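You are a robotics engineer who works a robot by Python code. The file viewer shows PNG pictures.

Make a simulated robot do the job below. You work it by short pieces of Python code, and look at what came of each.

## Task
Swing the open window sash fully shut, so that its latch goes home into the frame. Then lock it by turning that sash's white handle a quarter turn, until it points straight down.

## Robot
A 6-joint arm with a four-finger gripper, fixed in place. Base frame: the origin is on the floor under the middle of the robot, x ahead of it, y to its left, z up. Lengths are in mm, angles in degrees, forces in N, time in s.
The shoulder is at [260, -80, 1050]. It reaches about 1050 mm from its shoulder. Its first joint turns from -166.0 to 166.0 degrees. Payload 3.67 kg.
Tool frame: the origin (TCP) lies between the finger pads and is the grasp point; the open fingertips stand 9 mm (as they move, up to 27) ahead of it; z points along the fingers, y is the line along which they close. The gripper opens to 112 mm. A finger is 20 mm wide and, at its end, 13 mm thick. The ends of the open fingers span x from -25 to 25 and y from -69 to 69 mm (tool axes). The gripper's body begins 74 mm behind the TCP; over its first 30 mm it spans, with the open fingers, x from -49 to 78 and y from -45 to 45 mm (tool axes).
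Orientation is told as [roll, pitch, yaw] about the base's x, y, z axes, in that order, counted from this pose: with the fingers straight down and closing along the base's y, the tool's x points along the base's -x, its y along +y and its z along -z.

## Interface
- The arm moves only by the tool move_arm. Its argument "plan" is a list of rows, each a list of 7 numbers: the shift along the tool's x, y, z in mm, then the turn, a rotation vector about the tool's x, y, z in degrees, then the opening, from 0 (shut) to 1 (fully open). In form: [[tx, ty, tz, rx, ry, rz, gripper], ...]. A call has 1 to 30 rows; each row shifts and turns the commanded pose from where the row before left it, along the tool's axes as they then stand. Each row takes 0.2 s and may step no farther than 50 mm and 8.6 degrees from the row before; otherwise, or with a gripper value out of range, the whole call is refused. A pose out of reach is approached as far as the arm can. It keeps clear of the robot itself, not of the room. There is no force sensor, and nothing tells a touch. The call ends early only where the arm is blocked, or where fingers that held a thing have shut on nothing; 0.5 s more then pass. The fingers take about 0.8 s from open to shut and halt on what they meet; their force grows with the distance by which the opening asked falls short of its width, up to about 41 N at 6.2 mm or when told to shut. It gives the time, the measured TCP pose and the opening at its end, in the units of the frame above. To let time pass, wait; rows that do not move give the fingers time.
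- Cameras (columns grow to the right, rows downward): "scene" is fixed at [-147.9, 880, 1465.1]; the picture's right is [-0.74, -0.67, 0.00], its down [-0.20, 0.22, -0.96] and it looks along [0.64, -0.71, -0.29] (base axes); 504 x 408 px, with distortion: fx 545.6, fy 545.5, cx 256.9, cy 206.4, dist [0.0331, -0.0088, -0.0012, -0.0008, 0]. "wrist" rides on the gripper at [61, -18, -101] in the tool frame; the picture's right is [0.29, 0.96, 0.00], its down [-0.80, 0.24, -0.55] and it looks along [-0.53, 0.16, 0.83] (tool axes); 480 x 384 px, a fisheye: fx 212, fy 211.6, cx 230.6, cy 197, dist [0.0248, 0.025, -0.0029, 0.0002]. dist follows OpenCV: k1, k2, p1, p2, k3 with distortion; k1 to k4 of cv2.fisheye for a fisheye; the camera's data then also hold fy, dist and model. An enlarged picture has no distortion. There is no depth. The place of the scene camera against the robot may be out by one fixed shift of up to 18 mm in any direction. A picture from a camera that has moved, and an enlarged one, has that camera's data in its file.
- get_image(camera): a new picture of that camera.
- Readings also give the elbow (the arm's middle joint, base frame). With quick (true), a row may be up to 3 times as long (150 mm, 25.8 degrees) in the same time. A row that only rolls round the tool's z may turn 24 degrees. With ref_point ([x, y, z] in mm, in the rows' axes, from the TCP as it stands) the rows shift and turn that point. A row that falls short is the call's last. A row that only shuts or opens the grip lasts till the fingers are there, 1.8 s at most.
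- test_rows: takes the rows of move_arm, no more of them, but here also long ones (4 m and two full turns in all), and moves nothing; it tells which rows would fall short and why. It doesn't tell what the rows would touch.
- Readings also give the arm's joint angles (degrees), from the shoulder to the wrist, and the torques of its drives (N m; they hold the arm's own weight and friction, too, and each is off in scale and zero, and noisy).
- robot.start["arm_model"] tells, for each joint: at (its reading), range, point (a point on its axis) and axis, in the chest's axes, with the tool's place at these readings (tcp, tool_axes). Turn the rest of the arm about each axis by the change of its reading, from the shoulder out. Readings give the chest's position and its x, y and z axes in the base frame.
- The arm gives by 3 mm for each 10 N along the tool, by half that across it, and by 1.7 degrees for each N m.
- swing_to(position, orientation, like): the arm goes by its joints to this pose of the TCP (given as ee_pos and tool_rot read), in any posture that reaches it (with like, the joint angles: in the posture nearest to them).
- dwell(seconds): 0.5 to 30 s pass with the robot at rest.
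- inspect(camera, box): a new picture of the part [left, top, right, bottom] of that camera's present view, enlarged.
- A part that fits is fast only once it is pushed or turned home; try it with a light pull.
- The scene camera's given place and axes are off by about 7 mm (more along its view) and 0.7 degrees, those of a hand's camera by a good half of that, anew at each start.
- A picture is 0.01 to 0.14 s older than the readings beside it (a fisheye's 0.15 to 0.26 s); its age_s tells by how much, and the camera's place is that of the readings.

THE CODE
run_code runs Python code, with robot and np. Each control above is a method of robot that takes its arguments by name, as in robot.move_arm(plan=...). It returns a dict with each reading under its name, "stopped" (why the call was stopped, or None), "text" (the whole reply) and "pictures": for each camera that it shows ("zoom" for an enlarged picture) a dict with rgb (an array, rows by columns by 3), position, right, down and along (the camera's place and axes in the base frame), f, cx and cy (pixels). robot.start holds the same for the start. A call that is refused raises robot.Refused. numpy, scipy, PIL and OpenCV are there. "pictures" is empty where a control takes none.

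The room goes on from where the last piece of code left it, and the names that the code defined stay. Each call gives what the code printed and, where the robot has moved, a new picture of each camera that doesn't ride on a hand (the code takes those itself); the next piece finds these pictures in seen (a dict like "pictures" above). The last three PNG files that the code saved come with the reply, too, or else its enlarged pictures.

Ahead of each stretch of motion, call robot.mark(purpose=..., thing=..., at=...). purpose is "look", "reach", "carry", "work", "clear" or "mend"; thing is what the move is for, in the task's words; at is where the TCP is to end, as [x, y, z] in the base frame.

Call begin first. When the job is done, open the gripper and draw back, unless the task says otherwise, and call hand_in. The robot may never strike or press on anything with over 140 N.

Request:
begin()

```text
The code runs in /workdir/runs/start0.
t: 0.0
ee_pos: [134.2, 351.3, 1314.3]
tool_rot: [0.0, 0.0, 0.0]
width: 112.0
joint angles: [-115.3, 4.6, 0.0, 79.1, 0.0, 96.2, 115.3]
joint torques: [-0.54, -18.19, 0.18, -11.95, -1.15, 0.13, 0.06]
elbow: [226.9, -14.5, 1468.8]
chest position: [260.3, 1.0, 1048.6]
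chest axes: [[1.0, -0.0002, -0.0009], [0.0002, 1.0, -0.0005], [0.0009, 0.0005, 1.0]]
at 0 s; pictures: scene
```

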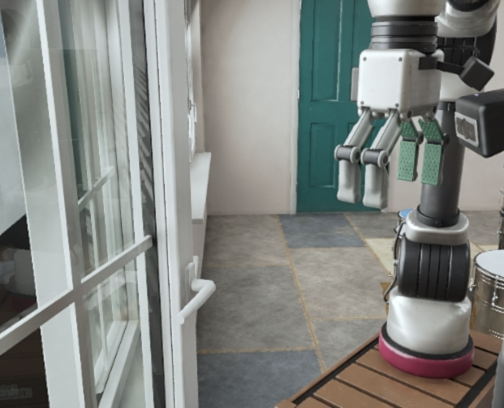

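```python
from PIL import Image
import json
print({k:v for k,v in robot.start.items() if k!='pictures'})
def save(p,name,s=2):
    im=Image.fromarray(p['rgb']); im=im.resize((im.width*s,im.height*s),Image.LANCZOS); im.save(name)
w=robot.get_image(camera='wrist'); s=robot.get_image(camera='scene')
print({k:v for k,v in w['pictures']['wrist'].items() if k!='rgb'})
print({k:v for k,v in s['pictures']['scene'].items() if k!='rgb'})
save(w['pictures']['wrist'],'w.png'); save(s['pictures']['scene'],'s.png')
```

```text
{'stopped': None, 'text': 't: 0.0\nee_pos: [134.2, 351.3, 1314.3]\ntool_rot: [0.0, 0.0, 0.0]\nwidth: 112.0\njoint angles: [-115.3, 4.6, 0.0, 79.1, 0.0, 96.2, 115.3]\njoint torques: [-0.54, -18.19, 0.18, -11.95, -1.15, 0.13, 0.06]\nelbow: [226.9, -14.5, 1468.8]\nchest position: [260.3, 1.0, 1048.6]\nchest axes: [[1.0, -0.0002, -0.0009], [0.0002, 1.0, -0.0005], [0.0009, 0.0005, 1.0]]', 't': 0.0, 'ee_pos': [134.2, 351.3, 1314.3], 'tool_rot': [0.0, 0.0, 0.0], 'width': 112.0, 'joint angles': [-115.3, 4.6, 0.0, 79.1, 0.0, 96.2, 115.3], 'joint torques': [-0.54, -18.19, 0.18, -11.95, -1.15, 0.13, 0.06], 'elbow': [226.9, -14.5, 1468.8], 'chest position': [260.3, 1.0, 1048.6], 'chest axes': [[1.0, -0.0002, -0.0009], [0.0002, 1.0, -0.0005], [0.0009, 0.0005, 1.0]], 'arm_model': {'at': [-115.34, 4.63, 0.0, 79.13, 0.0, 96.23, 115.34], 'range': [[-164.0, 164.0], [-84.0, 118.0], [0.0, 0.0], [2.0, 147.0], [-164.0, 164.0], [-115.0, 115.0], [-172.0, 172.0]], 'point': [[-0.8, -80.5, -149.0], [-0.9, -80.6, 1.0], [-5.4, -71.3, 127.7], [-33.0, -13.8, 420.3], [-82.4, 90.4, 473.2], [-128.9, 349.6, 501.1], [-128.8, 349.6, 431.1]], 'axis': [[0.0009, 0.0005, -1.0], [-0.9038, -0.428, -0.001], [0.0, 0.0, 0.0], [-0.9038, -0.428, -0.001], [-0.4255, 0.8984, 0.1087], [-0.9038, -0.428, -0.0011],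 [0.0009, 0.0006, -1.0]], 'slides': [False, False, False, False, False, False, False], 'tcp': [-128.6, 349.7, 264.6], 'tool_axes': [[-1.0, 0.0, -0.0009], [0.0, 1.0, 0.0006], [0.0009, 0.0006, -1.0]]}}
{'position': array([  72. ,  333.4, 1412.2]), 'right': array([-2.871e-01,  9.580e-01,  3.000e-04]), 'down': array([0.7976, 0.2388, 0.5539]), 'along': array([ 0.5305,  0.1592, -0.8326]), 'f': 212.0, 'cx': 230.6, 'cy': 197.0, 'fy': 211.6, 'dist': array([ 0.0248,  0.025 , -0.0029,  0.0002]), 'model': 'fisheye', 'age_s': 0.215}
{'position': array([-147.9,  880. , 1465.1]), 'right': array([-0.7417, -0.6708,  0.    ]), 'down': array([-0.1966,  0.2174, -0.9561]), 'along': array([ 0.6413, -0.7091, -0.2931]), 'f': 545.6, 'cx': 256.9, 'cy': 206.4, 'fy': 545.5, 'dist': array([ 0.0331, -0.0088, -0.0012, -0.0008,  0.    ]), 'model': 'radial', 'age_s': 0.081}
at 0 s; pictures: w.png, s.png
```

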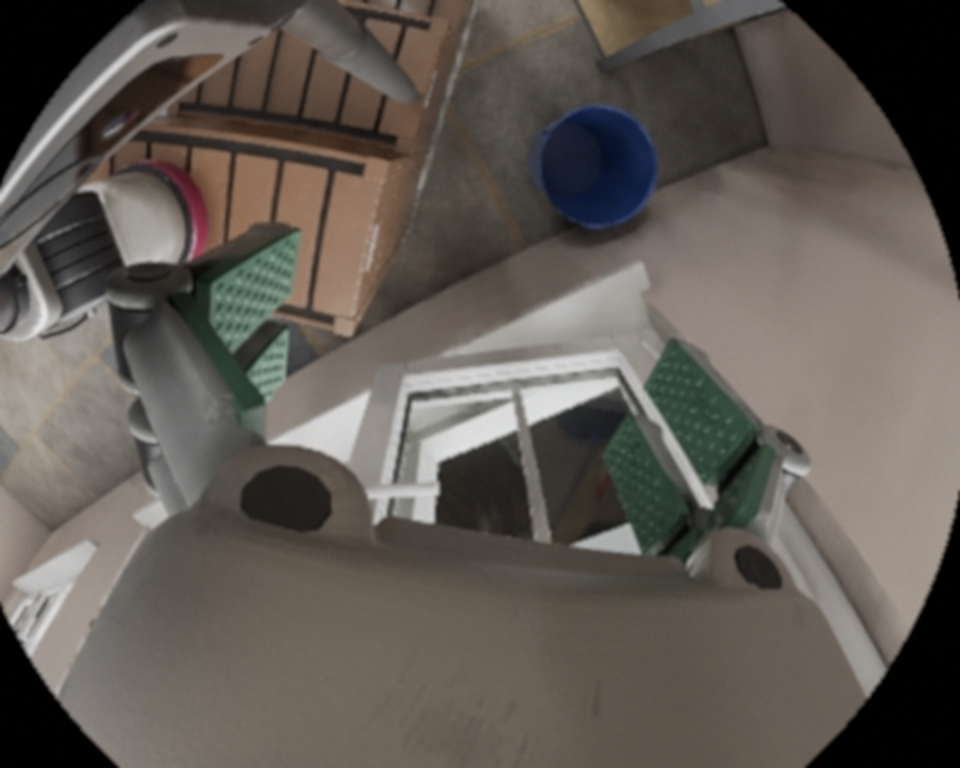

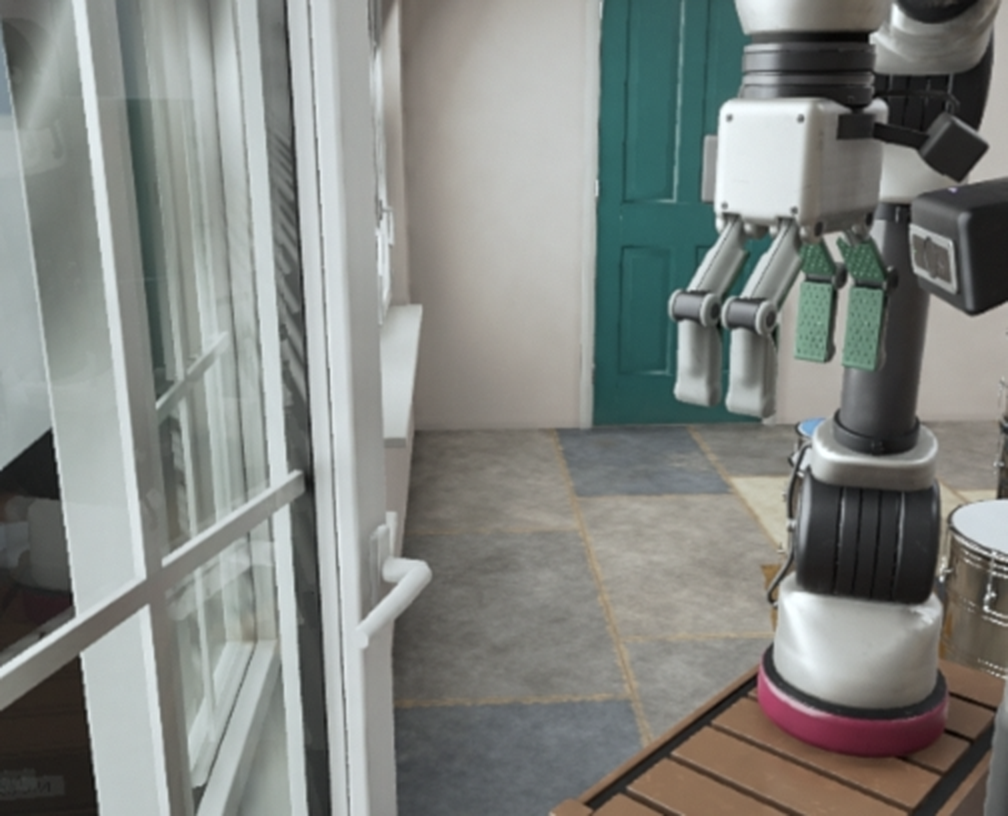

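```python
W0=w['pictures']['wrist']; S0=s['pictures']['scene']
z1=robot.inspect(camera='scene',box=[140,230,250,340])['pictures']['zoom']
print({k:v for k,v in z1.items() if k!='rgb'}, z1['rgb'].shape)
z2=robot.inspect(camera='wrist',box=[150,140,370,310])['pictures']['zoom']
print({k:v for k,v in z2.items() if k!='rgb'}, z2['rgb'].shape)
z3=robot.inspect(camera='scene',box=[0,0,252,408])['pictures']['zoom']
print({k:v for k,v in z3.items() if k!='rgb'}, z3['rgb'].shape)
save(z1,'a.png');save(z2,'b.png');save(z3,'c.png')
```

```text
{'position': array([-147.9,  880. , 1465.1]), 'right': array([-0.7417, -0.6708,  0.    ]), 'down': array([-0.1966,  0.2174, -0.9561]), 'along': array([ 0.6413, -0.7091, -0.2931]), 'f': 2026.0, 'cx': 481.3, 'cy': -87.6, 'age_s': 0.081} (408, 504, 3)
{'position': array([  72. ,  333.4, 1412.2]), 'right': array([-2.871e-01,  9.580e-01,  3.000e-04]), 'down': array([0.7976, 0.2388, 0.5539]), 'along': array([ 0.5305,  0.1592, -0.8326]), 'f': 375.9, 'cx': 164.4, 'cy': 171.5, 'age_s': 0.215} (480, 480, 3)
{'position': array([-147.9,  880. , 1465.1]), 'right': array([-0.7417, -0.6708,  0.    ]), 'down': array([-0.1966,  0.2174, -0.9561]), 'along': array([ 0.6413, -0.7091, -0.2931]), 'f': 548.3, 'cx': 256.1, 'cy': 206.1, 'age_s': 0.081} (408, 504, 3)
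at 0 s; pictures: a.png, b.png, c.png
```

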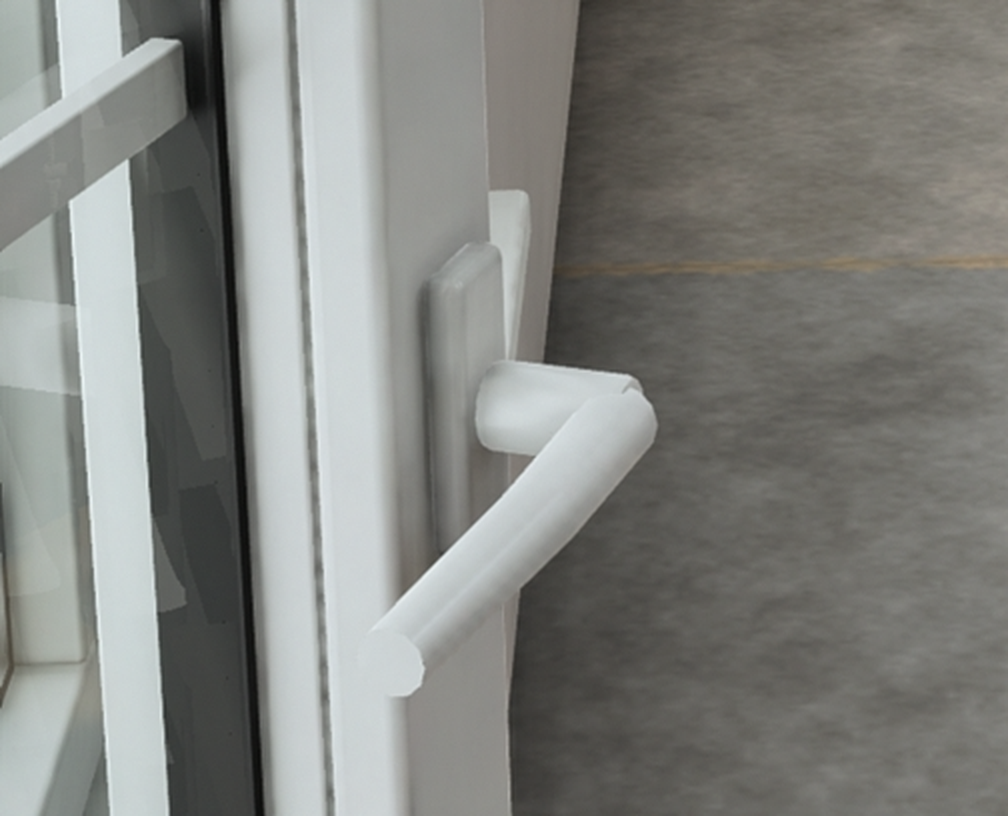

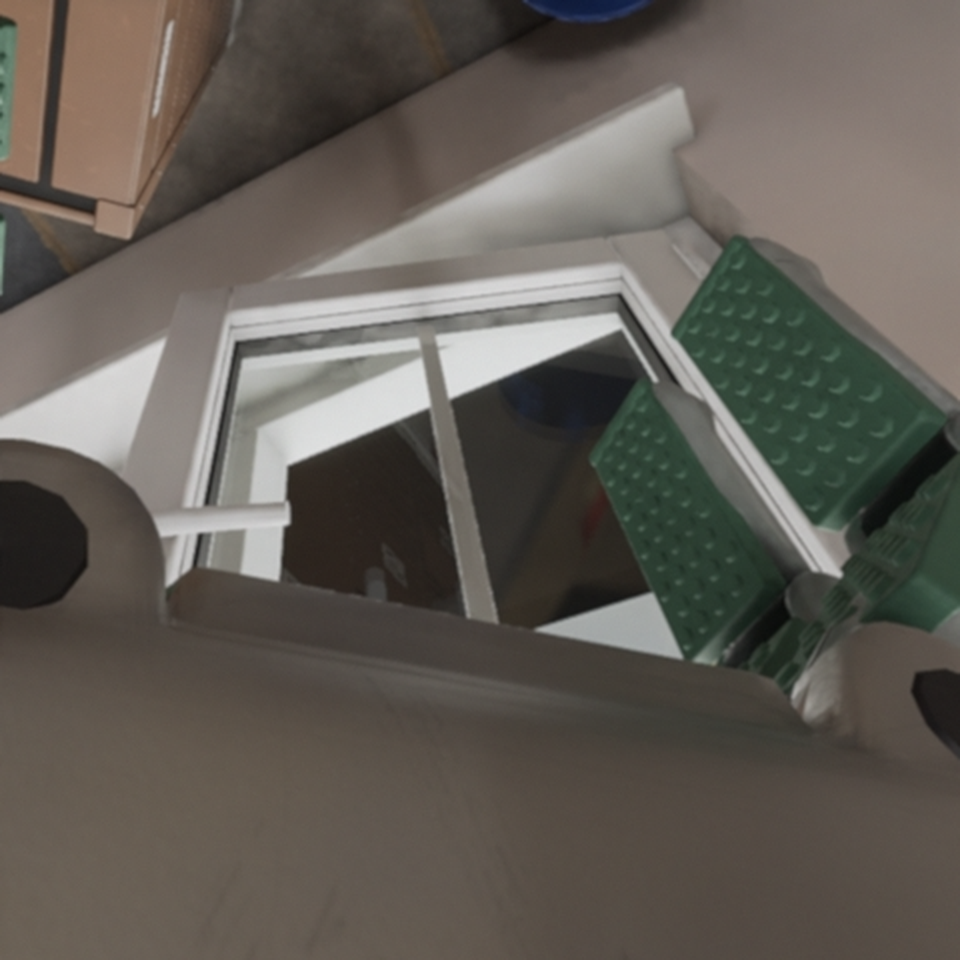

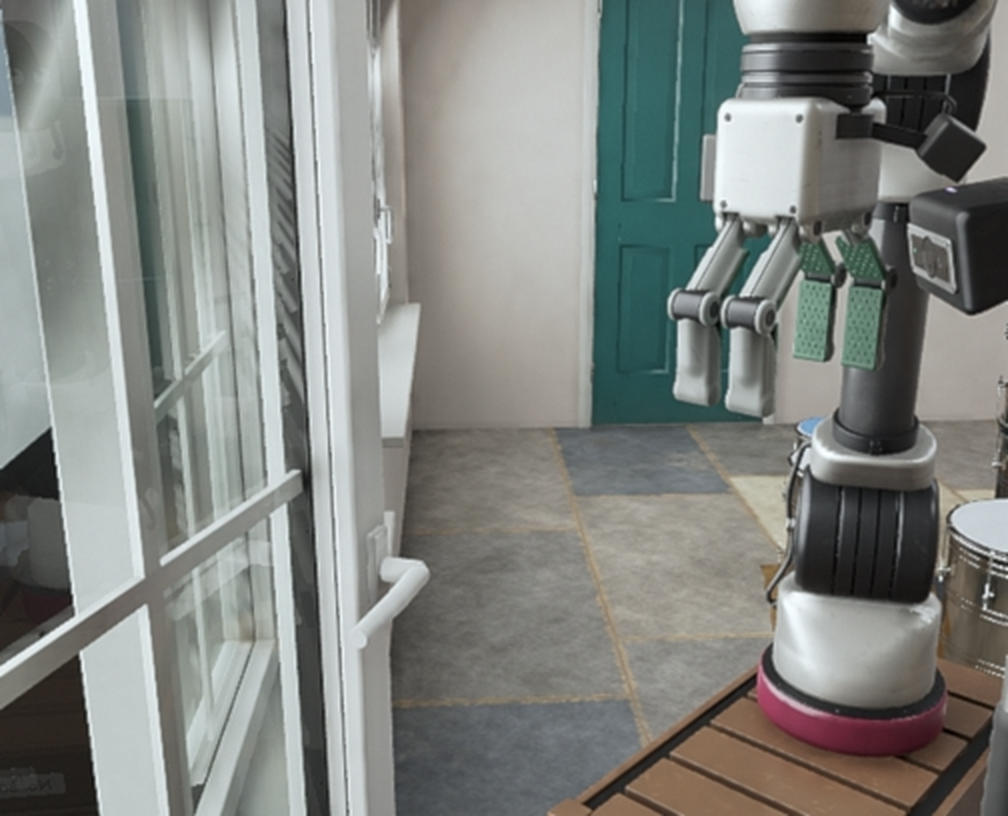

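```python
import cv2
from scipy.spatial.transform import Rotation as Rot
np.set_printoptions(precision=3,suppress=True)
def ray(p,u,v,s=1):
    u=(u+0.5)/s-0.5; v=(v+0.5)/s-0.5
    K=np.array([[p['f'],0,p['cx']],[0,p.get('fy',p['f']),p['cy']],[0,0,1.]])
    pt=np.array([[[u,v]]],float)
    if p.get('model')=='fisheye': xy=cv2.fisheye.undistortPoints(pt,K,np.array(p['dist'],float))[0,0]
    elif 'dist' in p: xy=cv2.undistortPoints(pt,K,np.array(p['dist'],float))[0,0]
    else: xy=[(u-p['cx'])/p['f'],(v-p['cy'])/p['f']]
    d=xy[0]*np.array(p['right'])+xy[1]*np.array(p['down'])+np.array(p['along'])
    return np.array(p['position'],float), d/np.linalg.norm(d)
def proj(p,X,s=1):
    X=np.atleast_2d(np.array(X,float))-p['position']
    c=np.stack([X@p['right'],X@p['down'],X@p['along']],1)
    K=np.array([[p['f'],0,p['cx']],[0,p.get('fy',p['f']),p['cy']],[0,0,1.]])
    if p.get('model')=='fisheye': uv=cv2.fisheye.projectPoints(c[None],np.zeros(3),np.zeros(3),K,np.array(p['dist'],float))[0][0]
    elif 'dist' in p: uv=cv2.projectPoints(c,np.zeros(3),np.zeros(3),K,np.array(p['dist'],float))[0][:,0]
    else: uv=c[:,:2]/c[:,2:]*p['f']+[p['cx'],p['cy']]
    return (uv+0.5)*s-0.5
def tri(*rs):
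    A=np.zeros((3,3));b=np.zeros(3)
    for o,d in rs:
        M=np.eye(3)-np.outer(d,d);A+=M;b+=M@o
    X=np.linalg.solve(A,b)
    return X,[round(float(np.linalg.norm(np.cross(X-o,d))),1) for o,d in rs]
def atz(r,z):
    o,d=r; return o+d*(z-o[2])/d[2]
def hdir(p,a,b,s=2):
    n=np.cross(ray(p,*a,s)[1],ray(p,*b,s)[1]); d=np.cross(n,[0,0,1]); d/=np.linalg.norm(d)
    if d[1]<0:d=-d
    return d,np.degrees(np.arctan2(d[1],d[0]))
tip,e=tri(ray(z1,392,665,2),ray(z2,288,513,2)); print('tip',tip,e)
print('elbow of handle',atz(ray(z1,625,415,2),tip[2]),'root',atz(ray(z1,495,405,2),tip[2]))
print('sash dir wrist',hdir(z2,(235,345),(620,295)),hdir(z2,(180,294),(660,228)))
print('sash dir scene',hdir(z3,(0,672),(298,474)))
print('sill dir',hdir(z2,(0,415),(675,88)),'wall floor',hdir(z2,(0,318),(520,35)))
print('wall floor pts',atz(ray(z2,0,318,2),0),atz(ray(z2,520,35,2),0), atz(ray(z3,413,430,2),0),atz(ray(z3,392,700,2),0))
print('outer sill',hdir(z2,(290,463),(618,332)))
```

```text
tip [ 430.877  412.674 1062.116] [0.2, 0.2]
elbow of handle [ 481.011  300.581 1062.116] root [ 507.225  317.073 1062.116]
sash dir wrist (array([-0.43 ,  0.903, -0.   ]), np.float64(115.45444507944714)) (array([-0.431,  0.902, -0.   ]), np.float64(115.5119883350947))
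sash dir scene (array([-0.401,  0.916,  0.   ]), np.float64(113.63643312987466))
sill dir (array([-0.708,  0.707, -0.   ]), np.float64(135.03283756917054)) wall floor (array([-0.715,  0.699, -0.   ]), np.float64(135.6353353974482))
wall floor pts [1115.497 -111.924    0.   ] [245.732 738.763   0.   ] [ 3206.664 -2184.814     0.   ] [1661.756 -678.677    0.   ]
outer sill (array([-0.701,  0.713, -0.   ]), np.float64(134.51114778191538))
at 0 s; pictures: none, as the robot has not moved
```

```python
def atplane(r,n,c):
    o,d=r; return o+d*(c-n@o)/(n@d)
a=np.radians(115.3); us=np.array([np.cos(a),np.sin(a),0]); ns=np.array([np.sin(a),-np.cos(a),0])
print(ns@tip, ns@atz(ray(z1,625,415,2),tip[2]), ns@atz(ray(z1,495,405,2),tip[2]))
for c in (598,603,608):
  for q in [(180,294),(660,228),(690,216),(232,288),(610,236),(235,345),(620,295),(427,332)]:
    X=atplane(ray(z2,*q,2),ns,c); print(c,q,X,round(us@X),round((X[0]+X[1])/2**.5))
z4=robot.inspect(camera='wrist',box=[280,120,360,200])['pictures']['zoom']
z5=robot.inspect(camera='wrist',box=[340,220,470,370])['pictures']['zoom']
z6=robot.inspect(camera='wrist',box=[160,170,260,270])['pictures']['zoom']
save(z4,'a.png');save(z5,'b.png');save(z6,'c.png')
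```

```text
565.9081824898061 563.3298560861276 594.0768339650684
598 (180, 294) [522.462 294.018 680.405] 43 577
598 (660, 228) [297.769 769.361 676.751] 568 755
598 (690, 216) [281.461 803.861 658.598] 606 767
598 (232, 288) [496.905 348.085 682.671] 102 597
598 (610, 236) [320.492 721.29  679.645] 515 737
598 (235, 345) [490.101 362.479 800.226] 118 603
598 (620, 295) [332.075 696.785 798.662] 488 728
598 (427, 332) [410.646 530.568 820.061] 304 666
603 (180, 294) [528.231 293.514 671.033] 40 581
603 (660, 228) [300.66  774.944 667.333] 572 761
603 (690, 216) [284.143 809.886 648.947] 611 774
603 (232, 288) [502.346 348.273 673.329] 100 601
603 (610, 236) [323.674 726.258 670.263] 518 742
603 (235, 345) [495.455 362.852 792.389] 116 607
603 (620, 295) [335.406 701.439 790.804] 491 733
603 (427, 332) [414.983 533.093 812.478] 305 670
608 (180, 294) [534.    293.01  661.662] 37 585
608 (660, 228) [303.551 780.527 657.914] 576 767
608 (690, 216) [286.825 815.911 639.296] 615 780
608 (232, 288) [507.788 348.462 663.986] 98 605
608 (610, 236) [326.856 731.225 660.882] 521 748
608 (235, 345) [500.81  363.224 784.551] 114 611
608 (620, 295) [338.736 706.093 782.947] 494 739
608 (427, 332) [419.32  535.618 804.895] 305 675
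at 0 s; pictures: a.png, b.png, c.png
```

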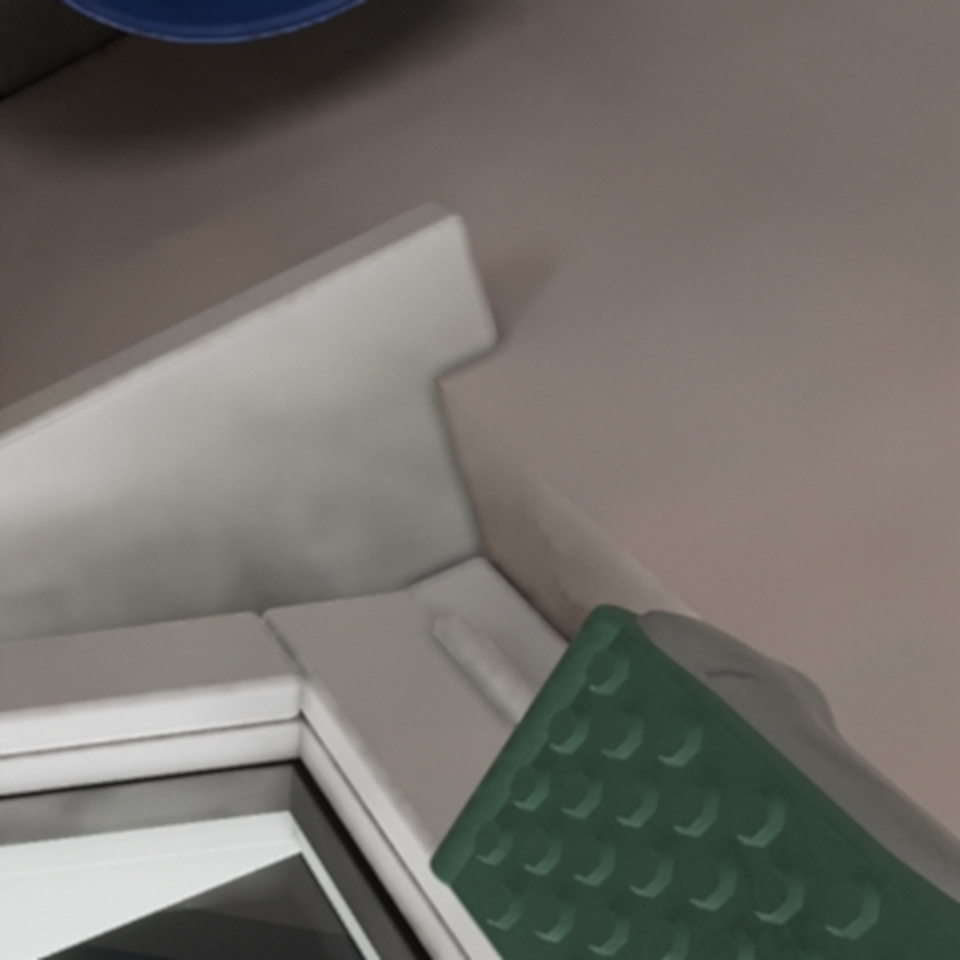

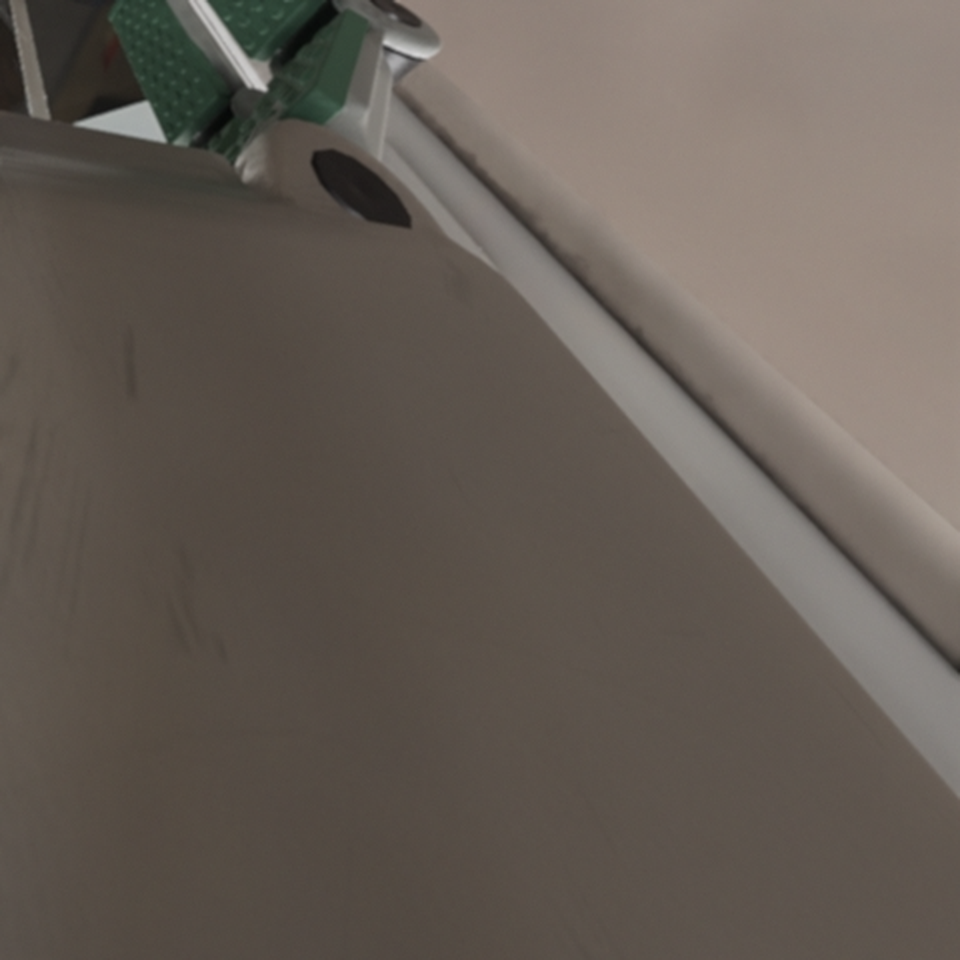

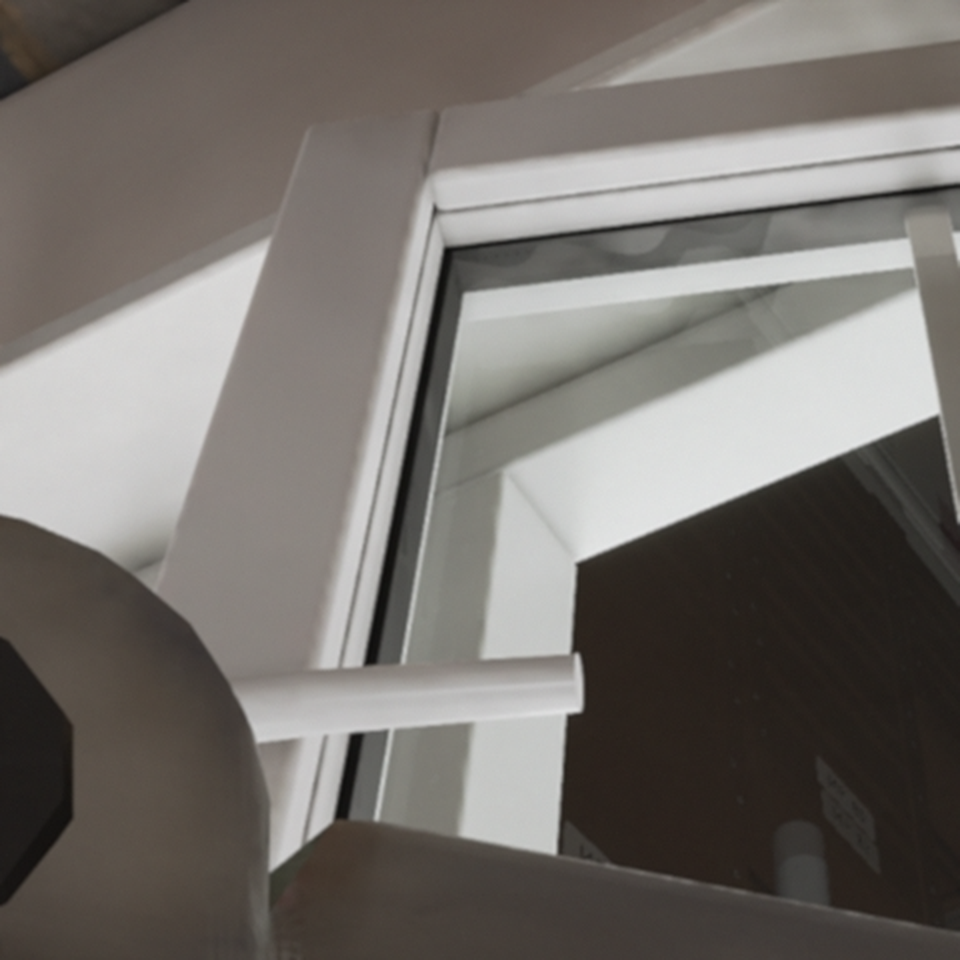

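```python
from scipy.optimize import least_squares
am=robot.start['arm_model']; CP=np.array(robot.start['chest position']); CA=np.array(robot.start['chest axes']).T
def fk(q,pts=False):
    R=np.eye(3);t=np.zeros(3);P=[]
    for i in range(7):
        ax=np.array(am['axis'][i]);p=np.array(am['point'][i])
        P.append(CP+CA@(R@p+t))
        if np.linalg.norm(ax)<.5: continue
        Ri=Rot.from_rotvec(ax/np.linalg.norm(ax)*np.radians(q[i]-am['at'][i])).as_matrix()
        t=R@(p-Ri@p)+t;R=R@Ri
    X=CP+CA@(R@np.array(am['tcp'])+t);M=CA@R@np.array(am['tool_axes']).T
    return (X,M,np.array(P)) if pts else (X,M)
idx=[0,1,3,4,5,6]
def ik(X,M,q0):
    def f(v):
        q=np.zeros(7);q[idx]=v;x,m=fk(q)
        return np.r_[x-X,200*Rot.from_matrix(m@M.T).as_rotvec()]
    r=least_squares(f,np.array(q0)[idx]);q=np.zeros(7);q[idx]=r.x
    return q,np.linalg.norm(r.fun)
R0=np.diag([-1.,1,-1])
def RM(rpy): return Rot.from_euler('xyz',rpy,degrees=True).as_matrix()@R0
def RPY(M): return Rot.from_matrix(M@R0.T).as_euler('xyz',degrees=True)
Z=np.array([0,0,1.])
def rot(ax,deg): return Rot.from_rotvec(np.array(ax)/np.linalg.norm(ax)*np.radians(deg)).as_matrix()
H=np.array([297,778,1062.]); AX=564*ns+68*us+1062*Z
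G=AX+70*us
q0=np.array(robot.start['joint angles']);X0=np.array(robot.start['ee_pos'])
for sg in (1,-1):
    M=np.stack([sg*us,np.cross(ns,sg*us),ns],1)
    rv=Rot.from_matrix(M@R0.T).as_rotvec();print('sg',sg,np.degrees(np.linalg.norm(rv)))
    q=q0
    for t in np.linspace(0,1,21):
        q,e=ik(X0+(G-90*ns-X0)*t,Rot.from_rotvec(rv*t).as_matrix()@R0,q)
        if round(t*20)%4==0:print(round(t,2),q,round(e,1))
    q,e=ik(G,M,q);print('grasp',q,e)
    Rz=rot(Z,19.7);G2=H+Rz@(G-H);M2=Rz@M;A2=H+Rz@(AX-H)
    q,e=ik(G2,M2,q);print('shut',q,e,G2)
    for an in (30,60,90):
        Rh=rot(M2[:,2],-an);q,e=ik(A2+Rh@(G2-A2),Rh@M2,q);print('turn',q,e)
print('sill end',atz(ray(z1,525,192,2),650), 'muntin2', atplane(ray(z3,225,338,2),np.array([.7071,.7071,0]),785))
print(atplane(ray(z1,165,42,2),ns,622))
```

```text
sg 1 106.63783137651711
0.0 [-115.058    4.642    0.      78.936    0.002   96.418  115.047] 0.0
0.2 [-118.599   -5.413    0.     102.777  -17.689   75.45   132.138] 0.0
0.4 [-120.886  -11.017    0.     124.641  -41.484   61.643  160.614] 0.0
0.6 [-118.746   -9.722    0.     142.433  -70.041   59.091  197.35 ] 0.0
0.8 [-113.048    1.371    0.     153.092  -92.641   70.25   234.444] 0.0
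1.0 [-106.953   21.218    0.     155.112  -98.338   89.464  266.376] 0.0
grasp [ -88.58    22.865    0.     150.868 -116.59    87.184  264.407] 2.772881155816384e-10
shut [ -56.423   26.87     0.     137.558 -168.163   74.745  266.851] 1.0036532072473008e-12 [ 580.871  441.808 1062.   ]
turn [ -54.968   32.039    0.     137.72  -169.883   79.916  238.217] 1.8604700135782553e-09
turn [ -50.957   35.821    0.     137.893 -174.015   83.75   209.352] 5.208208432653868e-13
turn [ -45.397   37.172    0.     137.997 -179.61    85.171  179.973] 2.8505609774545857e-13
sg -1 135.53503717933356
0.0 [-115.058    4.642    0.      78.936    0.002   96.418  115.047] 0.0
0.2 [-116.568    8.244    0.      86.938  -13.299  100.624   98.232] 0.0
0.4 [-118.541    9.901    0.     101.351  -29.007   97.871   85.538] 0.0
0.6 [-119.505   11.101    0.     119.396  -46.523   91.625   78.927] 0.0
0.8 [-117.274   13.824    0.     138.439  -68.179   86.147   79.448] 0.0
1.0 [-106.95    21.211    0.     155.127  -98.341   89.465   86.384] 0.0
grasp [ -88.571   22.859    0.     150.882 -116.6     87.187   84.414] 2.874482833176712e-10
shut [ -56.408   26.868    0.     137.561 -168.179   74.745   86.855] 8.699621102635501e-13 [ 580.871  441.808 1062.   ]
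turn [ -54.955   32.03     0.     137.723 -169.896   79.91    58.218] 1.9224845086225017e-09
turn [ -50.95    35.807    0.     137.896 -174.023   83.739   29.352] 1.6715382193330864e-13
turn [ -45.397   37.155    0.     138.    -179.61    85.157   -0.027] 3.136688069768999e-13
sill end [1363.025 -444.553  650.   ] muntin2 [ 917.553  192.615 1179.103]
[ 492.21   414.177 1181.468]
at 0 s; pictures: none, as the robot has not moved
```

```python
rng=np.array(am['range'])
def marg(q): return min(min(q[i]-rng[i,0],rng[i,1]-q[i]) for i in idx)
def chain(sg,phi,qs,g=70,back=80):
    G=AX+g*us
    zt=ns*np.cos(np.radians(phi))-Z*np.sin(np.radians(phi))
    M=np.stack([sg*us,np.cross(zt,sg*us),zt],1)
    out=[]
    q,e=ik(G-back*zt,M,qs);out.append(q)
    q,e=ik(G,M,q);out.append(q)
    for an in (10,19.7):
        Rz=rot(Z,an);G2=H+Rz@(G-H);M2=Rz@M;A2=H+Rz@(AX-H)
        q,e=ik(G2,M2,q);out.append(q)
    for an in (45,90):
        Rh=rot(Rz@ns,-an);q,e=ik(A2+Rh@(G2-A2),Rh@M2,q);out.append(q)
    q,e=ik(A2+Rh@(G2-A2)-100*(Rh@M2)[:,2],Rh@M2,q);out.append(q)
    return np.array(out)
np.set_printoptions(precision=1)
for sg,phi,qs in [(-1,15,[-107,21,0,140,-98,89,86]),(-1,20,[-107,21,0,140,-98,89,86]),(-1,25,[-107,21,0,140,-98,89,86]),(1,0,[-90,20,0,140,70,-87,86]),(1,10,[-90,20,0,140,70,-87,86]),(-1,0,[-90,20,0,140,70,-87,-86])]:
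    o=chain(sg,phi,qs);print(sg,phi,[round(marg(q)) for q in o]);print(o)
```

```text
-1 15 [-6, -3, 1, -2, 9, 8, -5]
[[-103.9    8.2    0.   152.7  -95.8   72.1   70.3]
 [ -88.2   13.5    0.   149.5 -111.8   67.9   73.7]
 [ -69.2   14.6    0.   145.8 -141.2   59.2   77.5]
 [ -56.3   18.8    0.   135.7 -165.8   50.1   83.7]
 [ -60.4   28.4    0.   137.6 -152.    67.    37.4]
 [ -55.7   37.4    0.   138.5 -154.3   86.3   -1.8]
 [ -65.    34.8    0.   152.1 -144.8   95.6    4. ]]
-1 20 [-4, -2, 2, 0, 10, 9, -3]
[[-103.1    4.7    0.   151.2  -92.6   66.8   64.2]
 [ -87.9   10.9    0.   148.6 -108.9   61.8   69.4]
 [ -69.    12.2    0.   144.7 -138.4   51.6   74. ]
 [ -56.2   16.8    0.   134.3 -164.2   41.9   82. ]
 [ -62.7   27.1    0.   136.8 -144.5   62.6   33.7]
 [ -59.    37.7    0.   137.7 -145.9   86.2   -2.6]
 [ -70.4   34.9    0.   149.9 -134.5   93.4    3.5]]
-1 25 [-2, 0, 4, 2, 11, 11, 0]
[[-102.2    1.7    0.   149.4  -88.4   62.    57.8]
 [ -87.5    8.7    0.   147.4 -105.1   56.1   64.5]
 [ -68.8   10.3    0.   143.4 -134.5   44.5   69.6]
 [ -56.1   15.2    0.   132.7 -161.9   33.9   79.5]
 [ -64.9   26.1    0.   135.5 -136.3   58.7   29. ]
 [ -62.2   38.2    0.   136.4 -137.7   86.    -3.7]
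 [ -75.    35.4    0.   147.  -125.    91.4    2. ]]
1 0 [13, 16, 15, 18, 16, 13, -1]
[[-108.4   23.9    0.   133.9   83.6  -87.4   67.9]
 [ -97.    25.1    0.   131.    73.2  -82.7   67.2]
 [ -85.7   25.3    0.   132.5   52.6  -76.1   72.5]
 [ -75.2   27.6    0.   129.4   32.3  -70.2   77.9]
 [ -72.8   34.7    0.   130.9   28.5  -77.4   38.2]
 [ -66.3   37.5    0.   133.9   21.5  -82.    -3.2]
 [ -73.4   36.3    0.   148.    28.5  -93.8    2. ]]
1 10 [14, 17, 16, 19, 20, 18, 6]
[[-106.6   14.8    0.   132.6   88.1  -76.9   56.9]
 [ -95.5   18.7    0.   129.9   78.2  -71.2   58.8]
 [ -84.4   19.     0.   130.8   57.7  -61.7   64.4]
 [ -74.5   22.     0.   127.5   36.6  -54.2   72.1]
 [ -75.    31.1    0.   126.9   41.1  -65.7   30.2]
 [ -70.6   38.1    0.   129.    36.3  -79.5   -7.6]
 [ -80.6   36.2    0.   141.2   45.6  -88.2   -1.9]]
-1 0 [13, 16, 14, 18, 16, -11, -6]
[[-108.3   23.9    0.   133.9   83.6  -87.4 -112.1]
 [ -97.    25.1    0.   131.1   73.2  -82.7 -112.8]
 [ -85.7   25.3    0.   132.5   52.5  -76.1 -107.4]
 [ -75.2   27.6    0.   129.4   32.3  -70.2 -102.1]
 [ -72.8   34.7    0.   130.9   28.5  -77.4 -141.8]
 [ -66.3   37.5    0.   133.9   21.5  -81.9 -183.2]
 [ -73.4   36.3    0.   148.    28.5  -93.8 -178. ]]
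at 0 s; pictures: none, as the robot has not moved
```

```python
def Mgrasp(phi,psi,us=us,ns=ns):
    M=np.stack([-us,np.cross(ns,-us),ns],1)
    M=rot(Z,-psi)@M
    return rot(us,phi)@M
def chain2(phi,psi,qs=[-107,21,0,140,-98,89,86],g=70,back=80):
    M=Mgrasp(phi,psi);zt=M[:,2];G=AX+g*us-6*zt
    out=[]
    q,e=ik(G-back*zt,M,qs);out.append(q)
    q,e=ik(G,M,q);out.append(q)
    for an in (10,21):
        Rz=rot(Z,an);G2=H+Rz@(G-H);M2=Rz@M;A2=H+Rz@(AX-H)
        q,e=ik(G2,M2,q);out.append(q)
    for an in (45,93):
        Rh=rot(Rz@ns,-an);q,e=ik(A2+Rh@(G2-A2),Rh@M2,q);out.append(q)
    q,e=ik(A2+Rh@(G2-A2)-80*(Rh@M2)[:,2],Rh@M2,q);out.append(q)
    return np.array(out)
print(Mgrasp(15,15))
for phi,psi in [(10,10),(12,12),(15,10),(15,15),(12,18),(18,10),(20,12)]:
    o=chain2(phi,psi);print(phi,psi,[round(marg(q)) for q in o]);
    if (phi,psi)in[(15,15),(15,10)]:print(o)
print(proj(S0,[[630,392,1062],[730,290,1062]]))
z7=robot.inspect(camera='scene',box=[20,180,200,360])['pictures']['zoom']
z8=robot.inspect(camera='scene',box=[165,250,235,330])['pictures']['zoom']
z9=robot.inspect(camera='scene',box=[320,30,504,220])['pictures']['zoom']
save(z7,'a.png');save(z8,'b.png');save(z9,'c.png')
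```

```text
[[ 0.2 -0.2  1. ]
 [-1.  -0.1  0.2]
 [ 0.1 -1.  -0.2]]
10 10 [2, 2, 3, 11, 10, -3, 0]
12 12 [4, 4, 4, 12, 11, 1, -1]
15 10 [3, 3, 4, 12, 11, 6, 1]
[[-108.3   13.7    0.   144.2  -81.3   77.6   64.8]
 [ -94.3   16.8    0.   144.1  -95.2   72.6   67.7]
 [ -77.4   16.7    0.   143.5 -121.5   63.9   69.9]
 [ -62.3   20.2    0.   135.2 -147.9   53.6   74.1]
 [ -64.1   33.4    0.   136.  -143.7   78.2   36.9]
 [ -53.6   44.6    0.   135.7 -158.3  101.1   -2.8]
 [ -59.5   46.     0.   146.3 -150.7  111.7    3.2]]
15 15 [7, 6, 6, 13, 12, 5, -4]
[[-108.9   16.7    0.   139.7  -75.9   80.3   62.4]
 [ -95.9   18.9    0.   140.9  -88.6   75.1   65.1]
 [ -80.4   18.4    0.   141.2 -113.    66.4   66.7]
 [ -65.7   21.3    0.   134.5 -138.2   56.4   69.6]
 [ -66.2   36.1    0.   134.8 -138.7   83.5   37.1]
 [ -53.1   47.9    0.   134.1 -158.8  107.6   -2.3]
 [ -58.7   50.7    0.   144.1 -150.5  118.9    4.5]]
12 18 [9, 8, 7, 13, 13, 0, -9]
18 10 [4, 3, 4, 12, 12, 11, 1]
20 12 [6, 5, 5, 13, 12, 11, 3]
[[115.  278.1]
 [129.9 248.4]]
at 0 s; pictures: a.png, b.png, c.png
```

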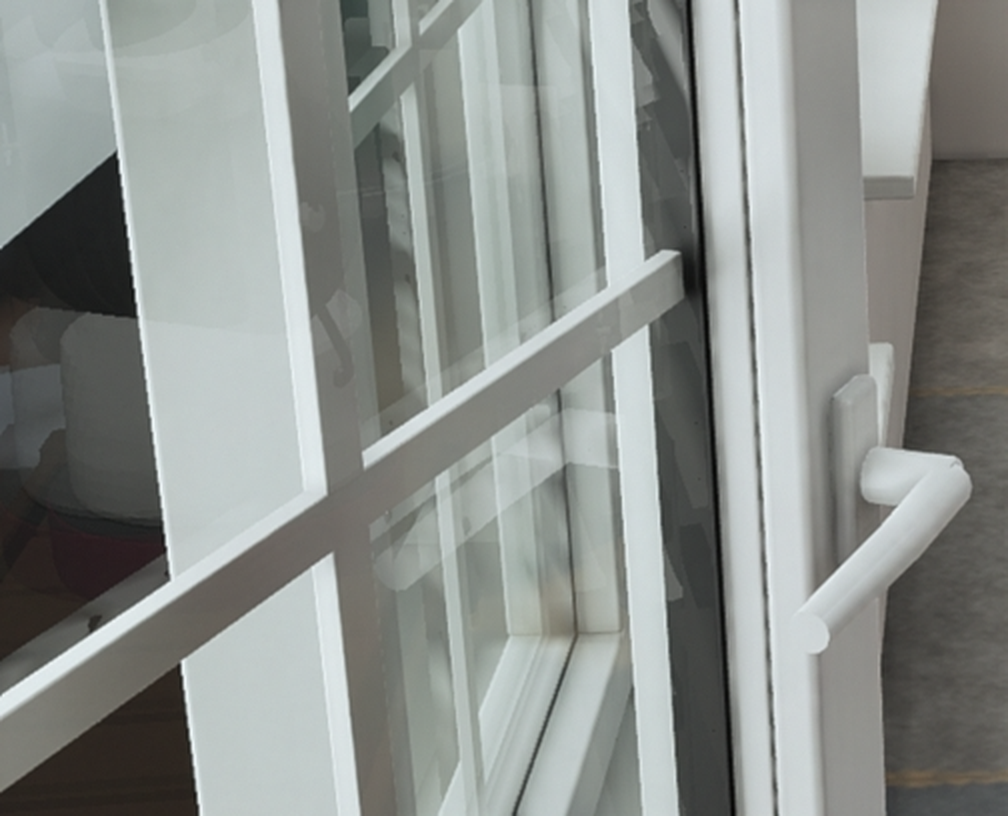

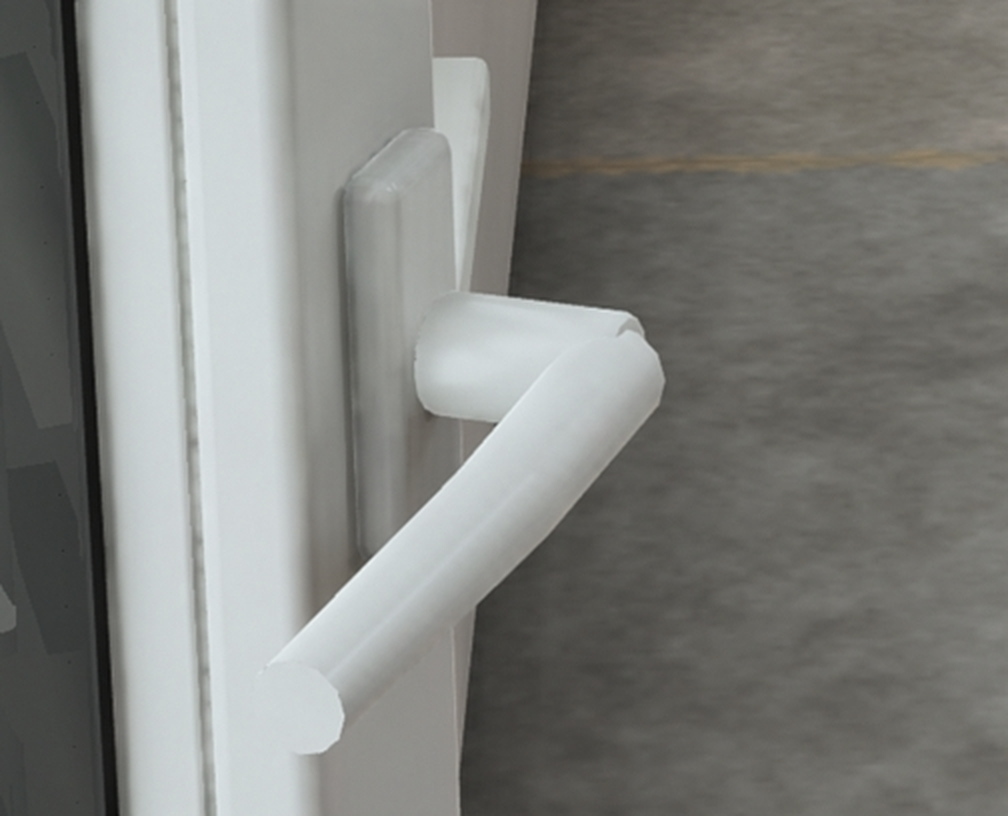

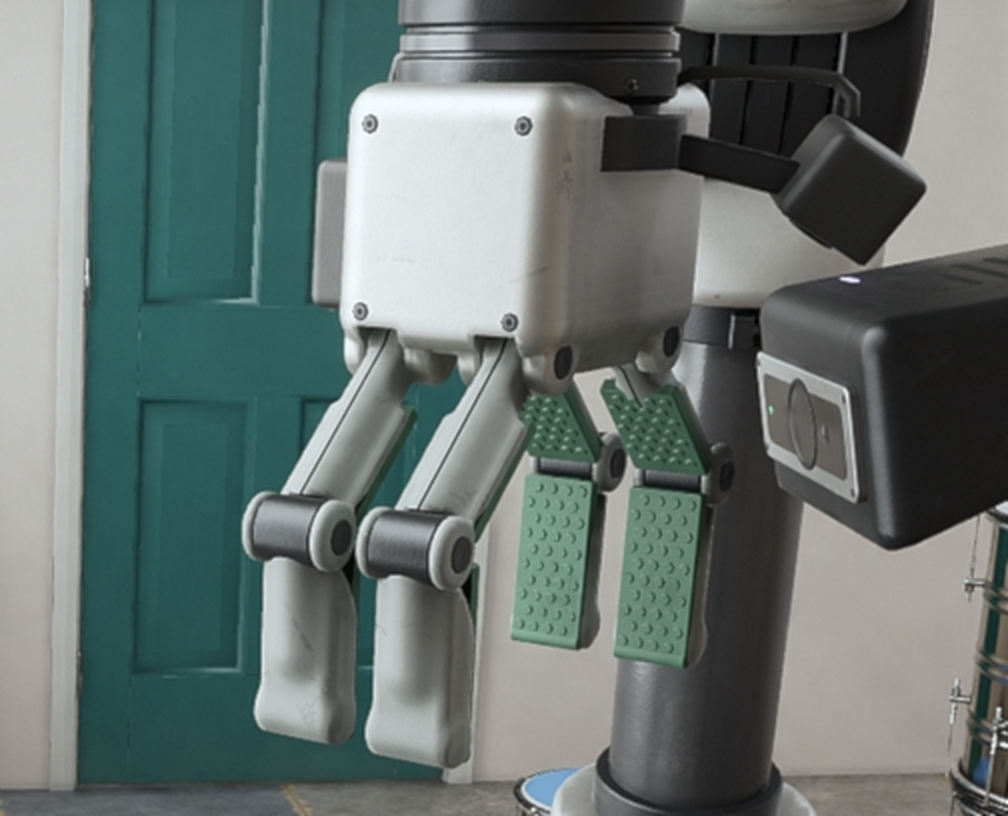

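```python
print('head cam',tri(ray(z9,805,425,2),ray(W0,115,125,2)))
def rows_from(poses,X,M,grips):
    rows=[]
    for (x,m),g in zip(poses,grips):
        rows.append([*map(float,M.T@(x-X)),*map(float,np.degrees(Rot.from_matrix(M.T@m).as_rotvec())),float(g)]);X,M=x,m
    return rows
qf=np.array([-112,24,0,134,86,-89,68.])
Xf,_=fk(qf);d=(Xf-X0)/np.linalg.norm(Xf-X0)
for t in np.linspace(0,1,11):
    x,m=fk(q0+(qf-q0)*t);print(round(t,1),x,round(np.linalg.norm(np.cross(x-X0,d))),round(ns@x))
Mg=Mgrasp(18,12);G=AX+70*us-6*Mg[:,2];P1=G-90*Mg[:,2]
rv=Rot.from_matrix(Mg@R0.T).as_rotvec();print(np.degrees(np.linalg.norm(rv)))
N=20;poses=[(X0+(P1-X0)*t,Rot.from_rotvec(rv*t).as_matrix()@R0) for t in np.arange(1,N+1)/N]
q=q0
for x,m in poses:
    q,e=ik(x,m,q);print(x,q,round(marg(q)))
full=poses+[(G,Mg)]
for an in (7,14,21):
    Rz=rot(Z,an);G2=H+Rz@(G-H);M2=Rz@Mg;A2=H+Rz@(AX-H);full.append((G2,M2))
for an in (23,46,69,92):
    Rh=rot(Rz@ns,-an);full.append((A2+Rh@(G2-A2),Rh@M2))
print(robot.test_rows(plan=rows_from(full,X0,R0,[.5]*len(full)))['text'])
```

```text
head cam (array([  76.6,  299.1, 1373.3]), [1.1, 1.1])
0.0 [ 132.3  351.  1313.6] 2 270
0.1 [  74.5  397.5 1259.1] 93 237
0.2 [  28.1  439.1 1216.6] 169 213
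0.3 [   2.   478.5 1182.6] 226 206
0.4 [   2.5  514.5 1152.1] 264 222
0.5 [  31.8  541.  1121.3] 283 260
0.6 [  86.8  549.8 1089.5] 278 313
0.7 [ 159.7  533.  1060.8] 247 372
0.8 [ 238.2  486.9 1042.2] 186 423
0.9 [ 308.   414.5 1041.6] 100 456
1.0 [ 355.3  325.9 1063.5] 0 460
122.31157575352096
[ 145.6  351.  1303.1] [-114.7    5.8    0.    79.8   -1.9   98.2  110. ] 17
[ 156.9  350.7 1292. ] [-114.5    6.8    0.    80.9   -4.1   99.5  105.1] 16
[ 168.3  350.5 1280.8] [-114.5    7.6    0.    82.4   -6.6  100.4  100.3] 15
[ 179.7  350.2 1269.6] [-114.5    8.4    0.    84.3   -9.3  100.9   95.6] 14
[ 191.1  349.9 1258.5] [-114.6    9.     0.    86.5  -12.2  101.    91.2] 14
[ 202.4  349.6 1247.3] [-114.7    9.6    0.    89.   -15.2  100.7   86.9] 14
[ 213.8  349.3 1236.2] [-114.9   10.     0.    91.8  -18.4  100.1   82.9] 15
[ 225.2  349.  1225. ] [-115.1   10.3    0.    94.8  -21.7   99.1   79.1] 16
[ 236.6  348.8 1213.8] [-115.2   10.6    0.    98.   -25.1   97.9   75.6] 17
[ 247.9  348.5 1202.7] [-115.4   10.8    0.   101.5  -28.6   96.4   72.4] 19
[ 259.3  348.2 1191.5] [-115.5   10.9    0.   105.1  -32.2   94.7   69.5] 20
[ 270.7  347.9 1180.3] [-115.6   11.     0.   108.9  -36.    92.9   67. ] 22
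[ 282.   347.6 1169.2] [-115.5   11.1    0.   112.8  -39.9   90.9   64.8] 24
[ 293.4  347.4 1158. ] [-115.4   11.2    0.   116.8  -43.9   88.8   62.9] 26
[ 304.8  347.1 1146.8] [-115.1   11.3    0.   120.9  -48.3   86.6   61.4] 26
[ 316.2  346.8 1135.7] [-114.6   11.4    0.   125.   -52.9   84.5   60.3] 22
[ 327.5  346.5 1124.5] [-114.    11.6    0.   129.2  -57.9   82.4   59.6] 18
[ 338.9  346.2 1113.3] [-113.    11.9    0.   133.3  -63.3   80.4   59.3] 14
[ 350.3  346.  1102.2] [-111.6   12.3    0.   137.4  -69.3   78.7   59.3] 10
[ 361.7  345.7 1091. ] [-109.9   12.8    0.   141.3  -75.8   77.3   59.8] 6
would fall short: row 7, 8, 9, 10, 11, 12, 13, 14, 15, 16, 17, 18, 19, 20, 21, 22, 23, 24, 25, 26, 27, 28 (row 7: the arm would meet the robot's body; short by 6.0 mm and 2.0 degrees; another posture of the arm reaches the last pose)
at 0 s; pictures: scene
```

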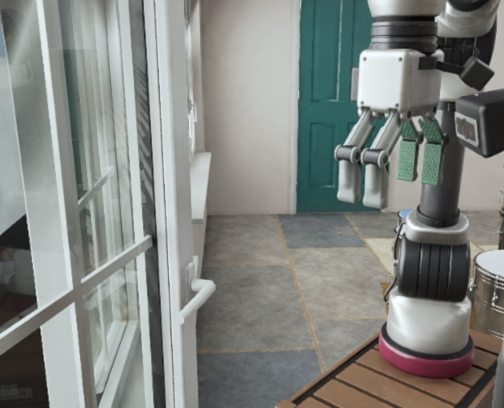

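```python
def path1(b,N=18,pw=1.0,P1=P1):
    out=[]
    for t in np.arange(1,N+1)/N:
        out.append((X0+(P1-X0)*t+4*t*(1-t)*np.array(b,float),Rot.from_rotvec(rv*t**pw).as_matrix()@R0))
    return out
tail=full[20:]
for b in [(20,0,0),(20,20,0),(40,0,0),(40,25,0),(30,45,0),(60,20,0),(60,50,0)]:
    f=path1(b)+tail
    print(b,robot.test_rows(plan=rows_from(f,X0,R0,[.5]*len(f)))['text'])
```

```text
(20, 0, 0) would fall short: row 7, 8, 9, 10, 11, 12, 13, 14, 15, 16, 17, 18, 19, 20, 21, 22, 23, 24, 25, 26 (row 7: the arm would meet the robot's body; short by 13.0 mm and 5.0 degrees; another posture of the arm reaches the last pose)
(20, 20, 0) would fall short: row 7, 8, 9, 10, 11, 12, 13, 14, 15, 16, 17, 18, 19, 20, 21, 22, 23, 24, 25, 26 (row 7: the arm would meet the robot's body; short by 6.0 mm and 2.0 degrees; another posture of the arm reaches the last pose)
(40, 0, 0) would fall short: row 8, 9, 10, 11, 12, 13, 14, 15, 16, 17, 18, 19, 20, 21, 22, 23, 24, 25, 26 (row 8: the arm would meet the robot's body; short by 22.0 mm and 8.0 degrees; another posture of the arm reaches the last pose)
(40, 25, 0) would fall short: row 8, 9, 10, 11, 12, 13, 14, 15, 16, 17, 18, 19, 20, 21, 22, 23, 24, 25, 26 (row 8: the arm would meet the robot's body; short by 11.0 mm and 4.0 degrees; another posture of the arm reaches the last pose)
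(30, 45, 0) would fall short: row 8, 9, 10, 11, 12, 13, 14, 15, 16, 17, 18, 19, 20, 21, 22, 23, 24, 25, 26 (row 8: the arm would meet the robot's body; short by 8.0 mm and 3.0 degrees; another posture of the arm reaches the last pose)
(60, 20, 0) would fall short: row 9, 10, 11, 12, 13, 14, 15, 16, 17, 18, 19, 20, 21, 22, 23, 24, 25, 26 (row 9: the arm would meet the robot's body; short by 15.0 mm and 6.0 degrees; another posture of the arm reaches the last pose)
(60, 50, 0) would fall short: row 10, 11, 12, 13, 14, 15, 16, 17, 18, 19, 20 (row 10: the arm would meet the robot's body; short by 12.0 mm and 5.0 degrees; another posture of the arm reaches the last pose)
at 0 s; pictures: scene
```

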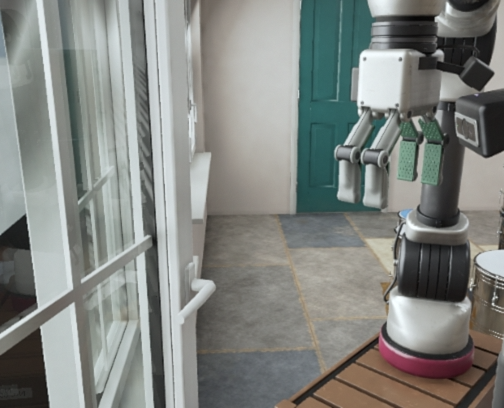

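```python
def path2(N=18,px=2,pz=1,pw=1.0,by=0,P1=P1):
    out=[]
    for t in np.arange(1,N+1)/N:
        s=np.array([1-(1-t)**px,t,1-(1-t)**pz])
        out.append((X0+(P1-X0)*s+4*t*(1-t)*np.array([0,by,0]),Rot.from_rotvec(rv*t**pw).as_matrix()@R0))
    return out
for back in (90,60):
  for px,pz,pw,by in [(2,1,1.3,0),(2,2,1.3,0),(3,2,1.3,0),(3,2,1.5,20),(3,3,2,0),(2,2,1.3,50)]:
    f=path2(18,px,pz,pw,by,G-back*Mg[:,2])+tail
    print(back,px,pz,pw,by,robot.test_rows(plan=rows_from(f,X0,R0,[.5]*len(f)))['text'])
```

```text
90 2 1 1.3 0 would fall short: row 10, 11, 12, 13, 14, 15, 16, 17, 18, 19, 20 (row 10: the arm would meet the robot's body; short by 5.0 mm and 2.0 degrees; another posture of the arm reaches the last pose)
90 2 2 1.3 0 every row is in reach
90 3 2 1.3 0 every row is in reach
90 3 2 1.5 20 every row is in reach
90 3 3 2 0 every row is in reach
90 2 2 1.3 50 every row is in reach
60 2 1 1.3 0 every row is in reach
60 2 2 1.3 0 every row is in reach
60 3 2 1.3 0 every row is in reach
60 3 2 1.5 20 every row is in reach
60 3 3 2 0 every row is in reach
60 2 2 1.3 50 every row is in reach
at 0 s; pictures: scene
```

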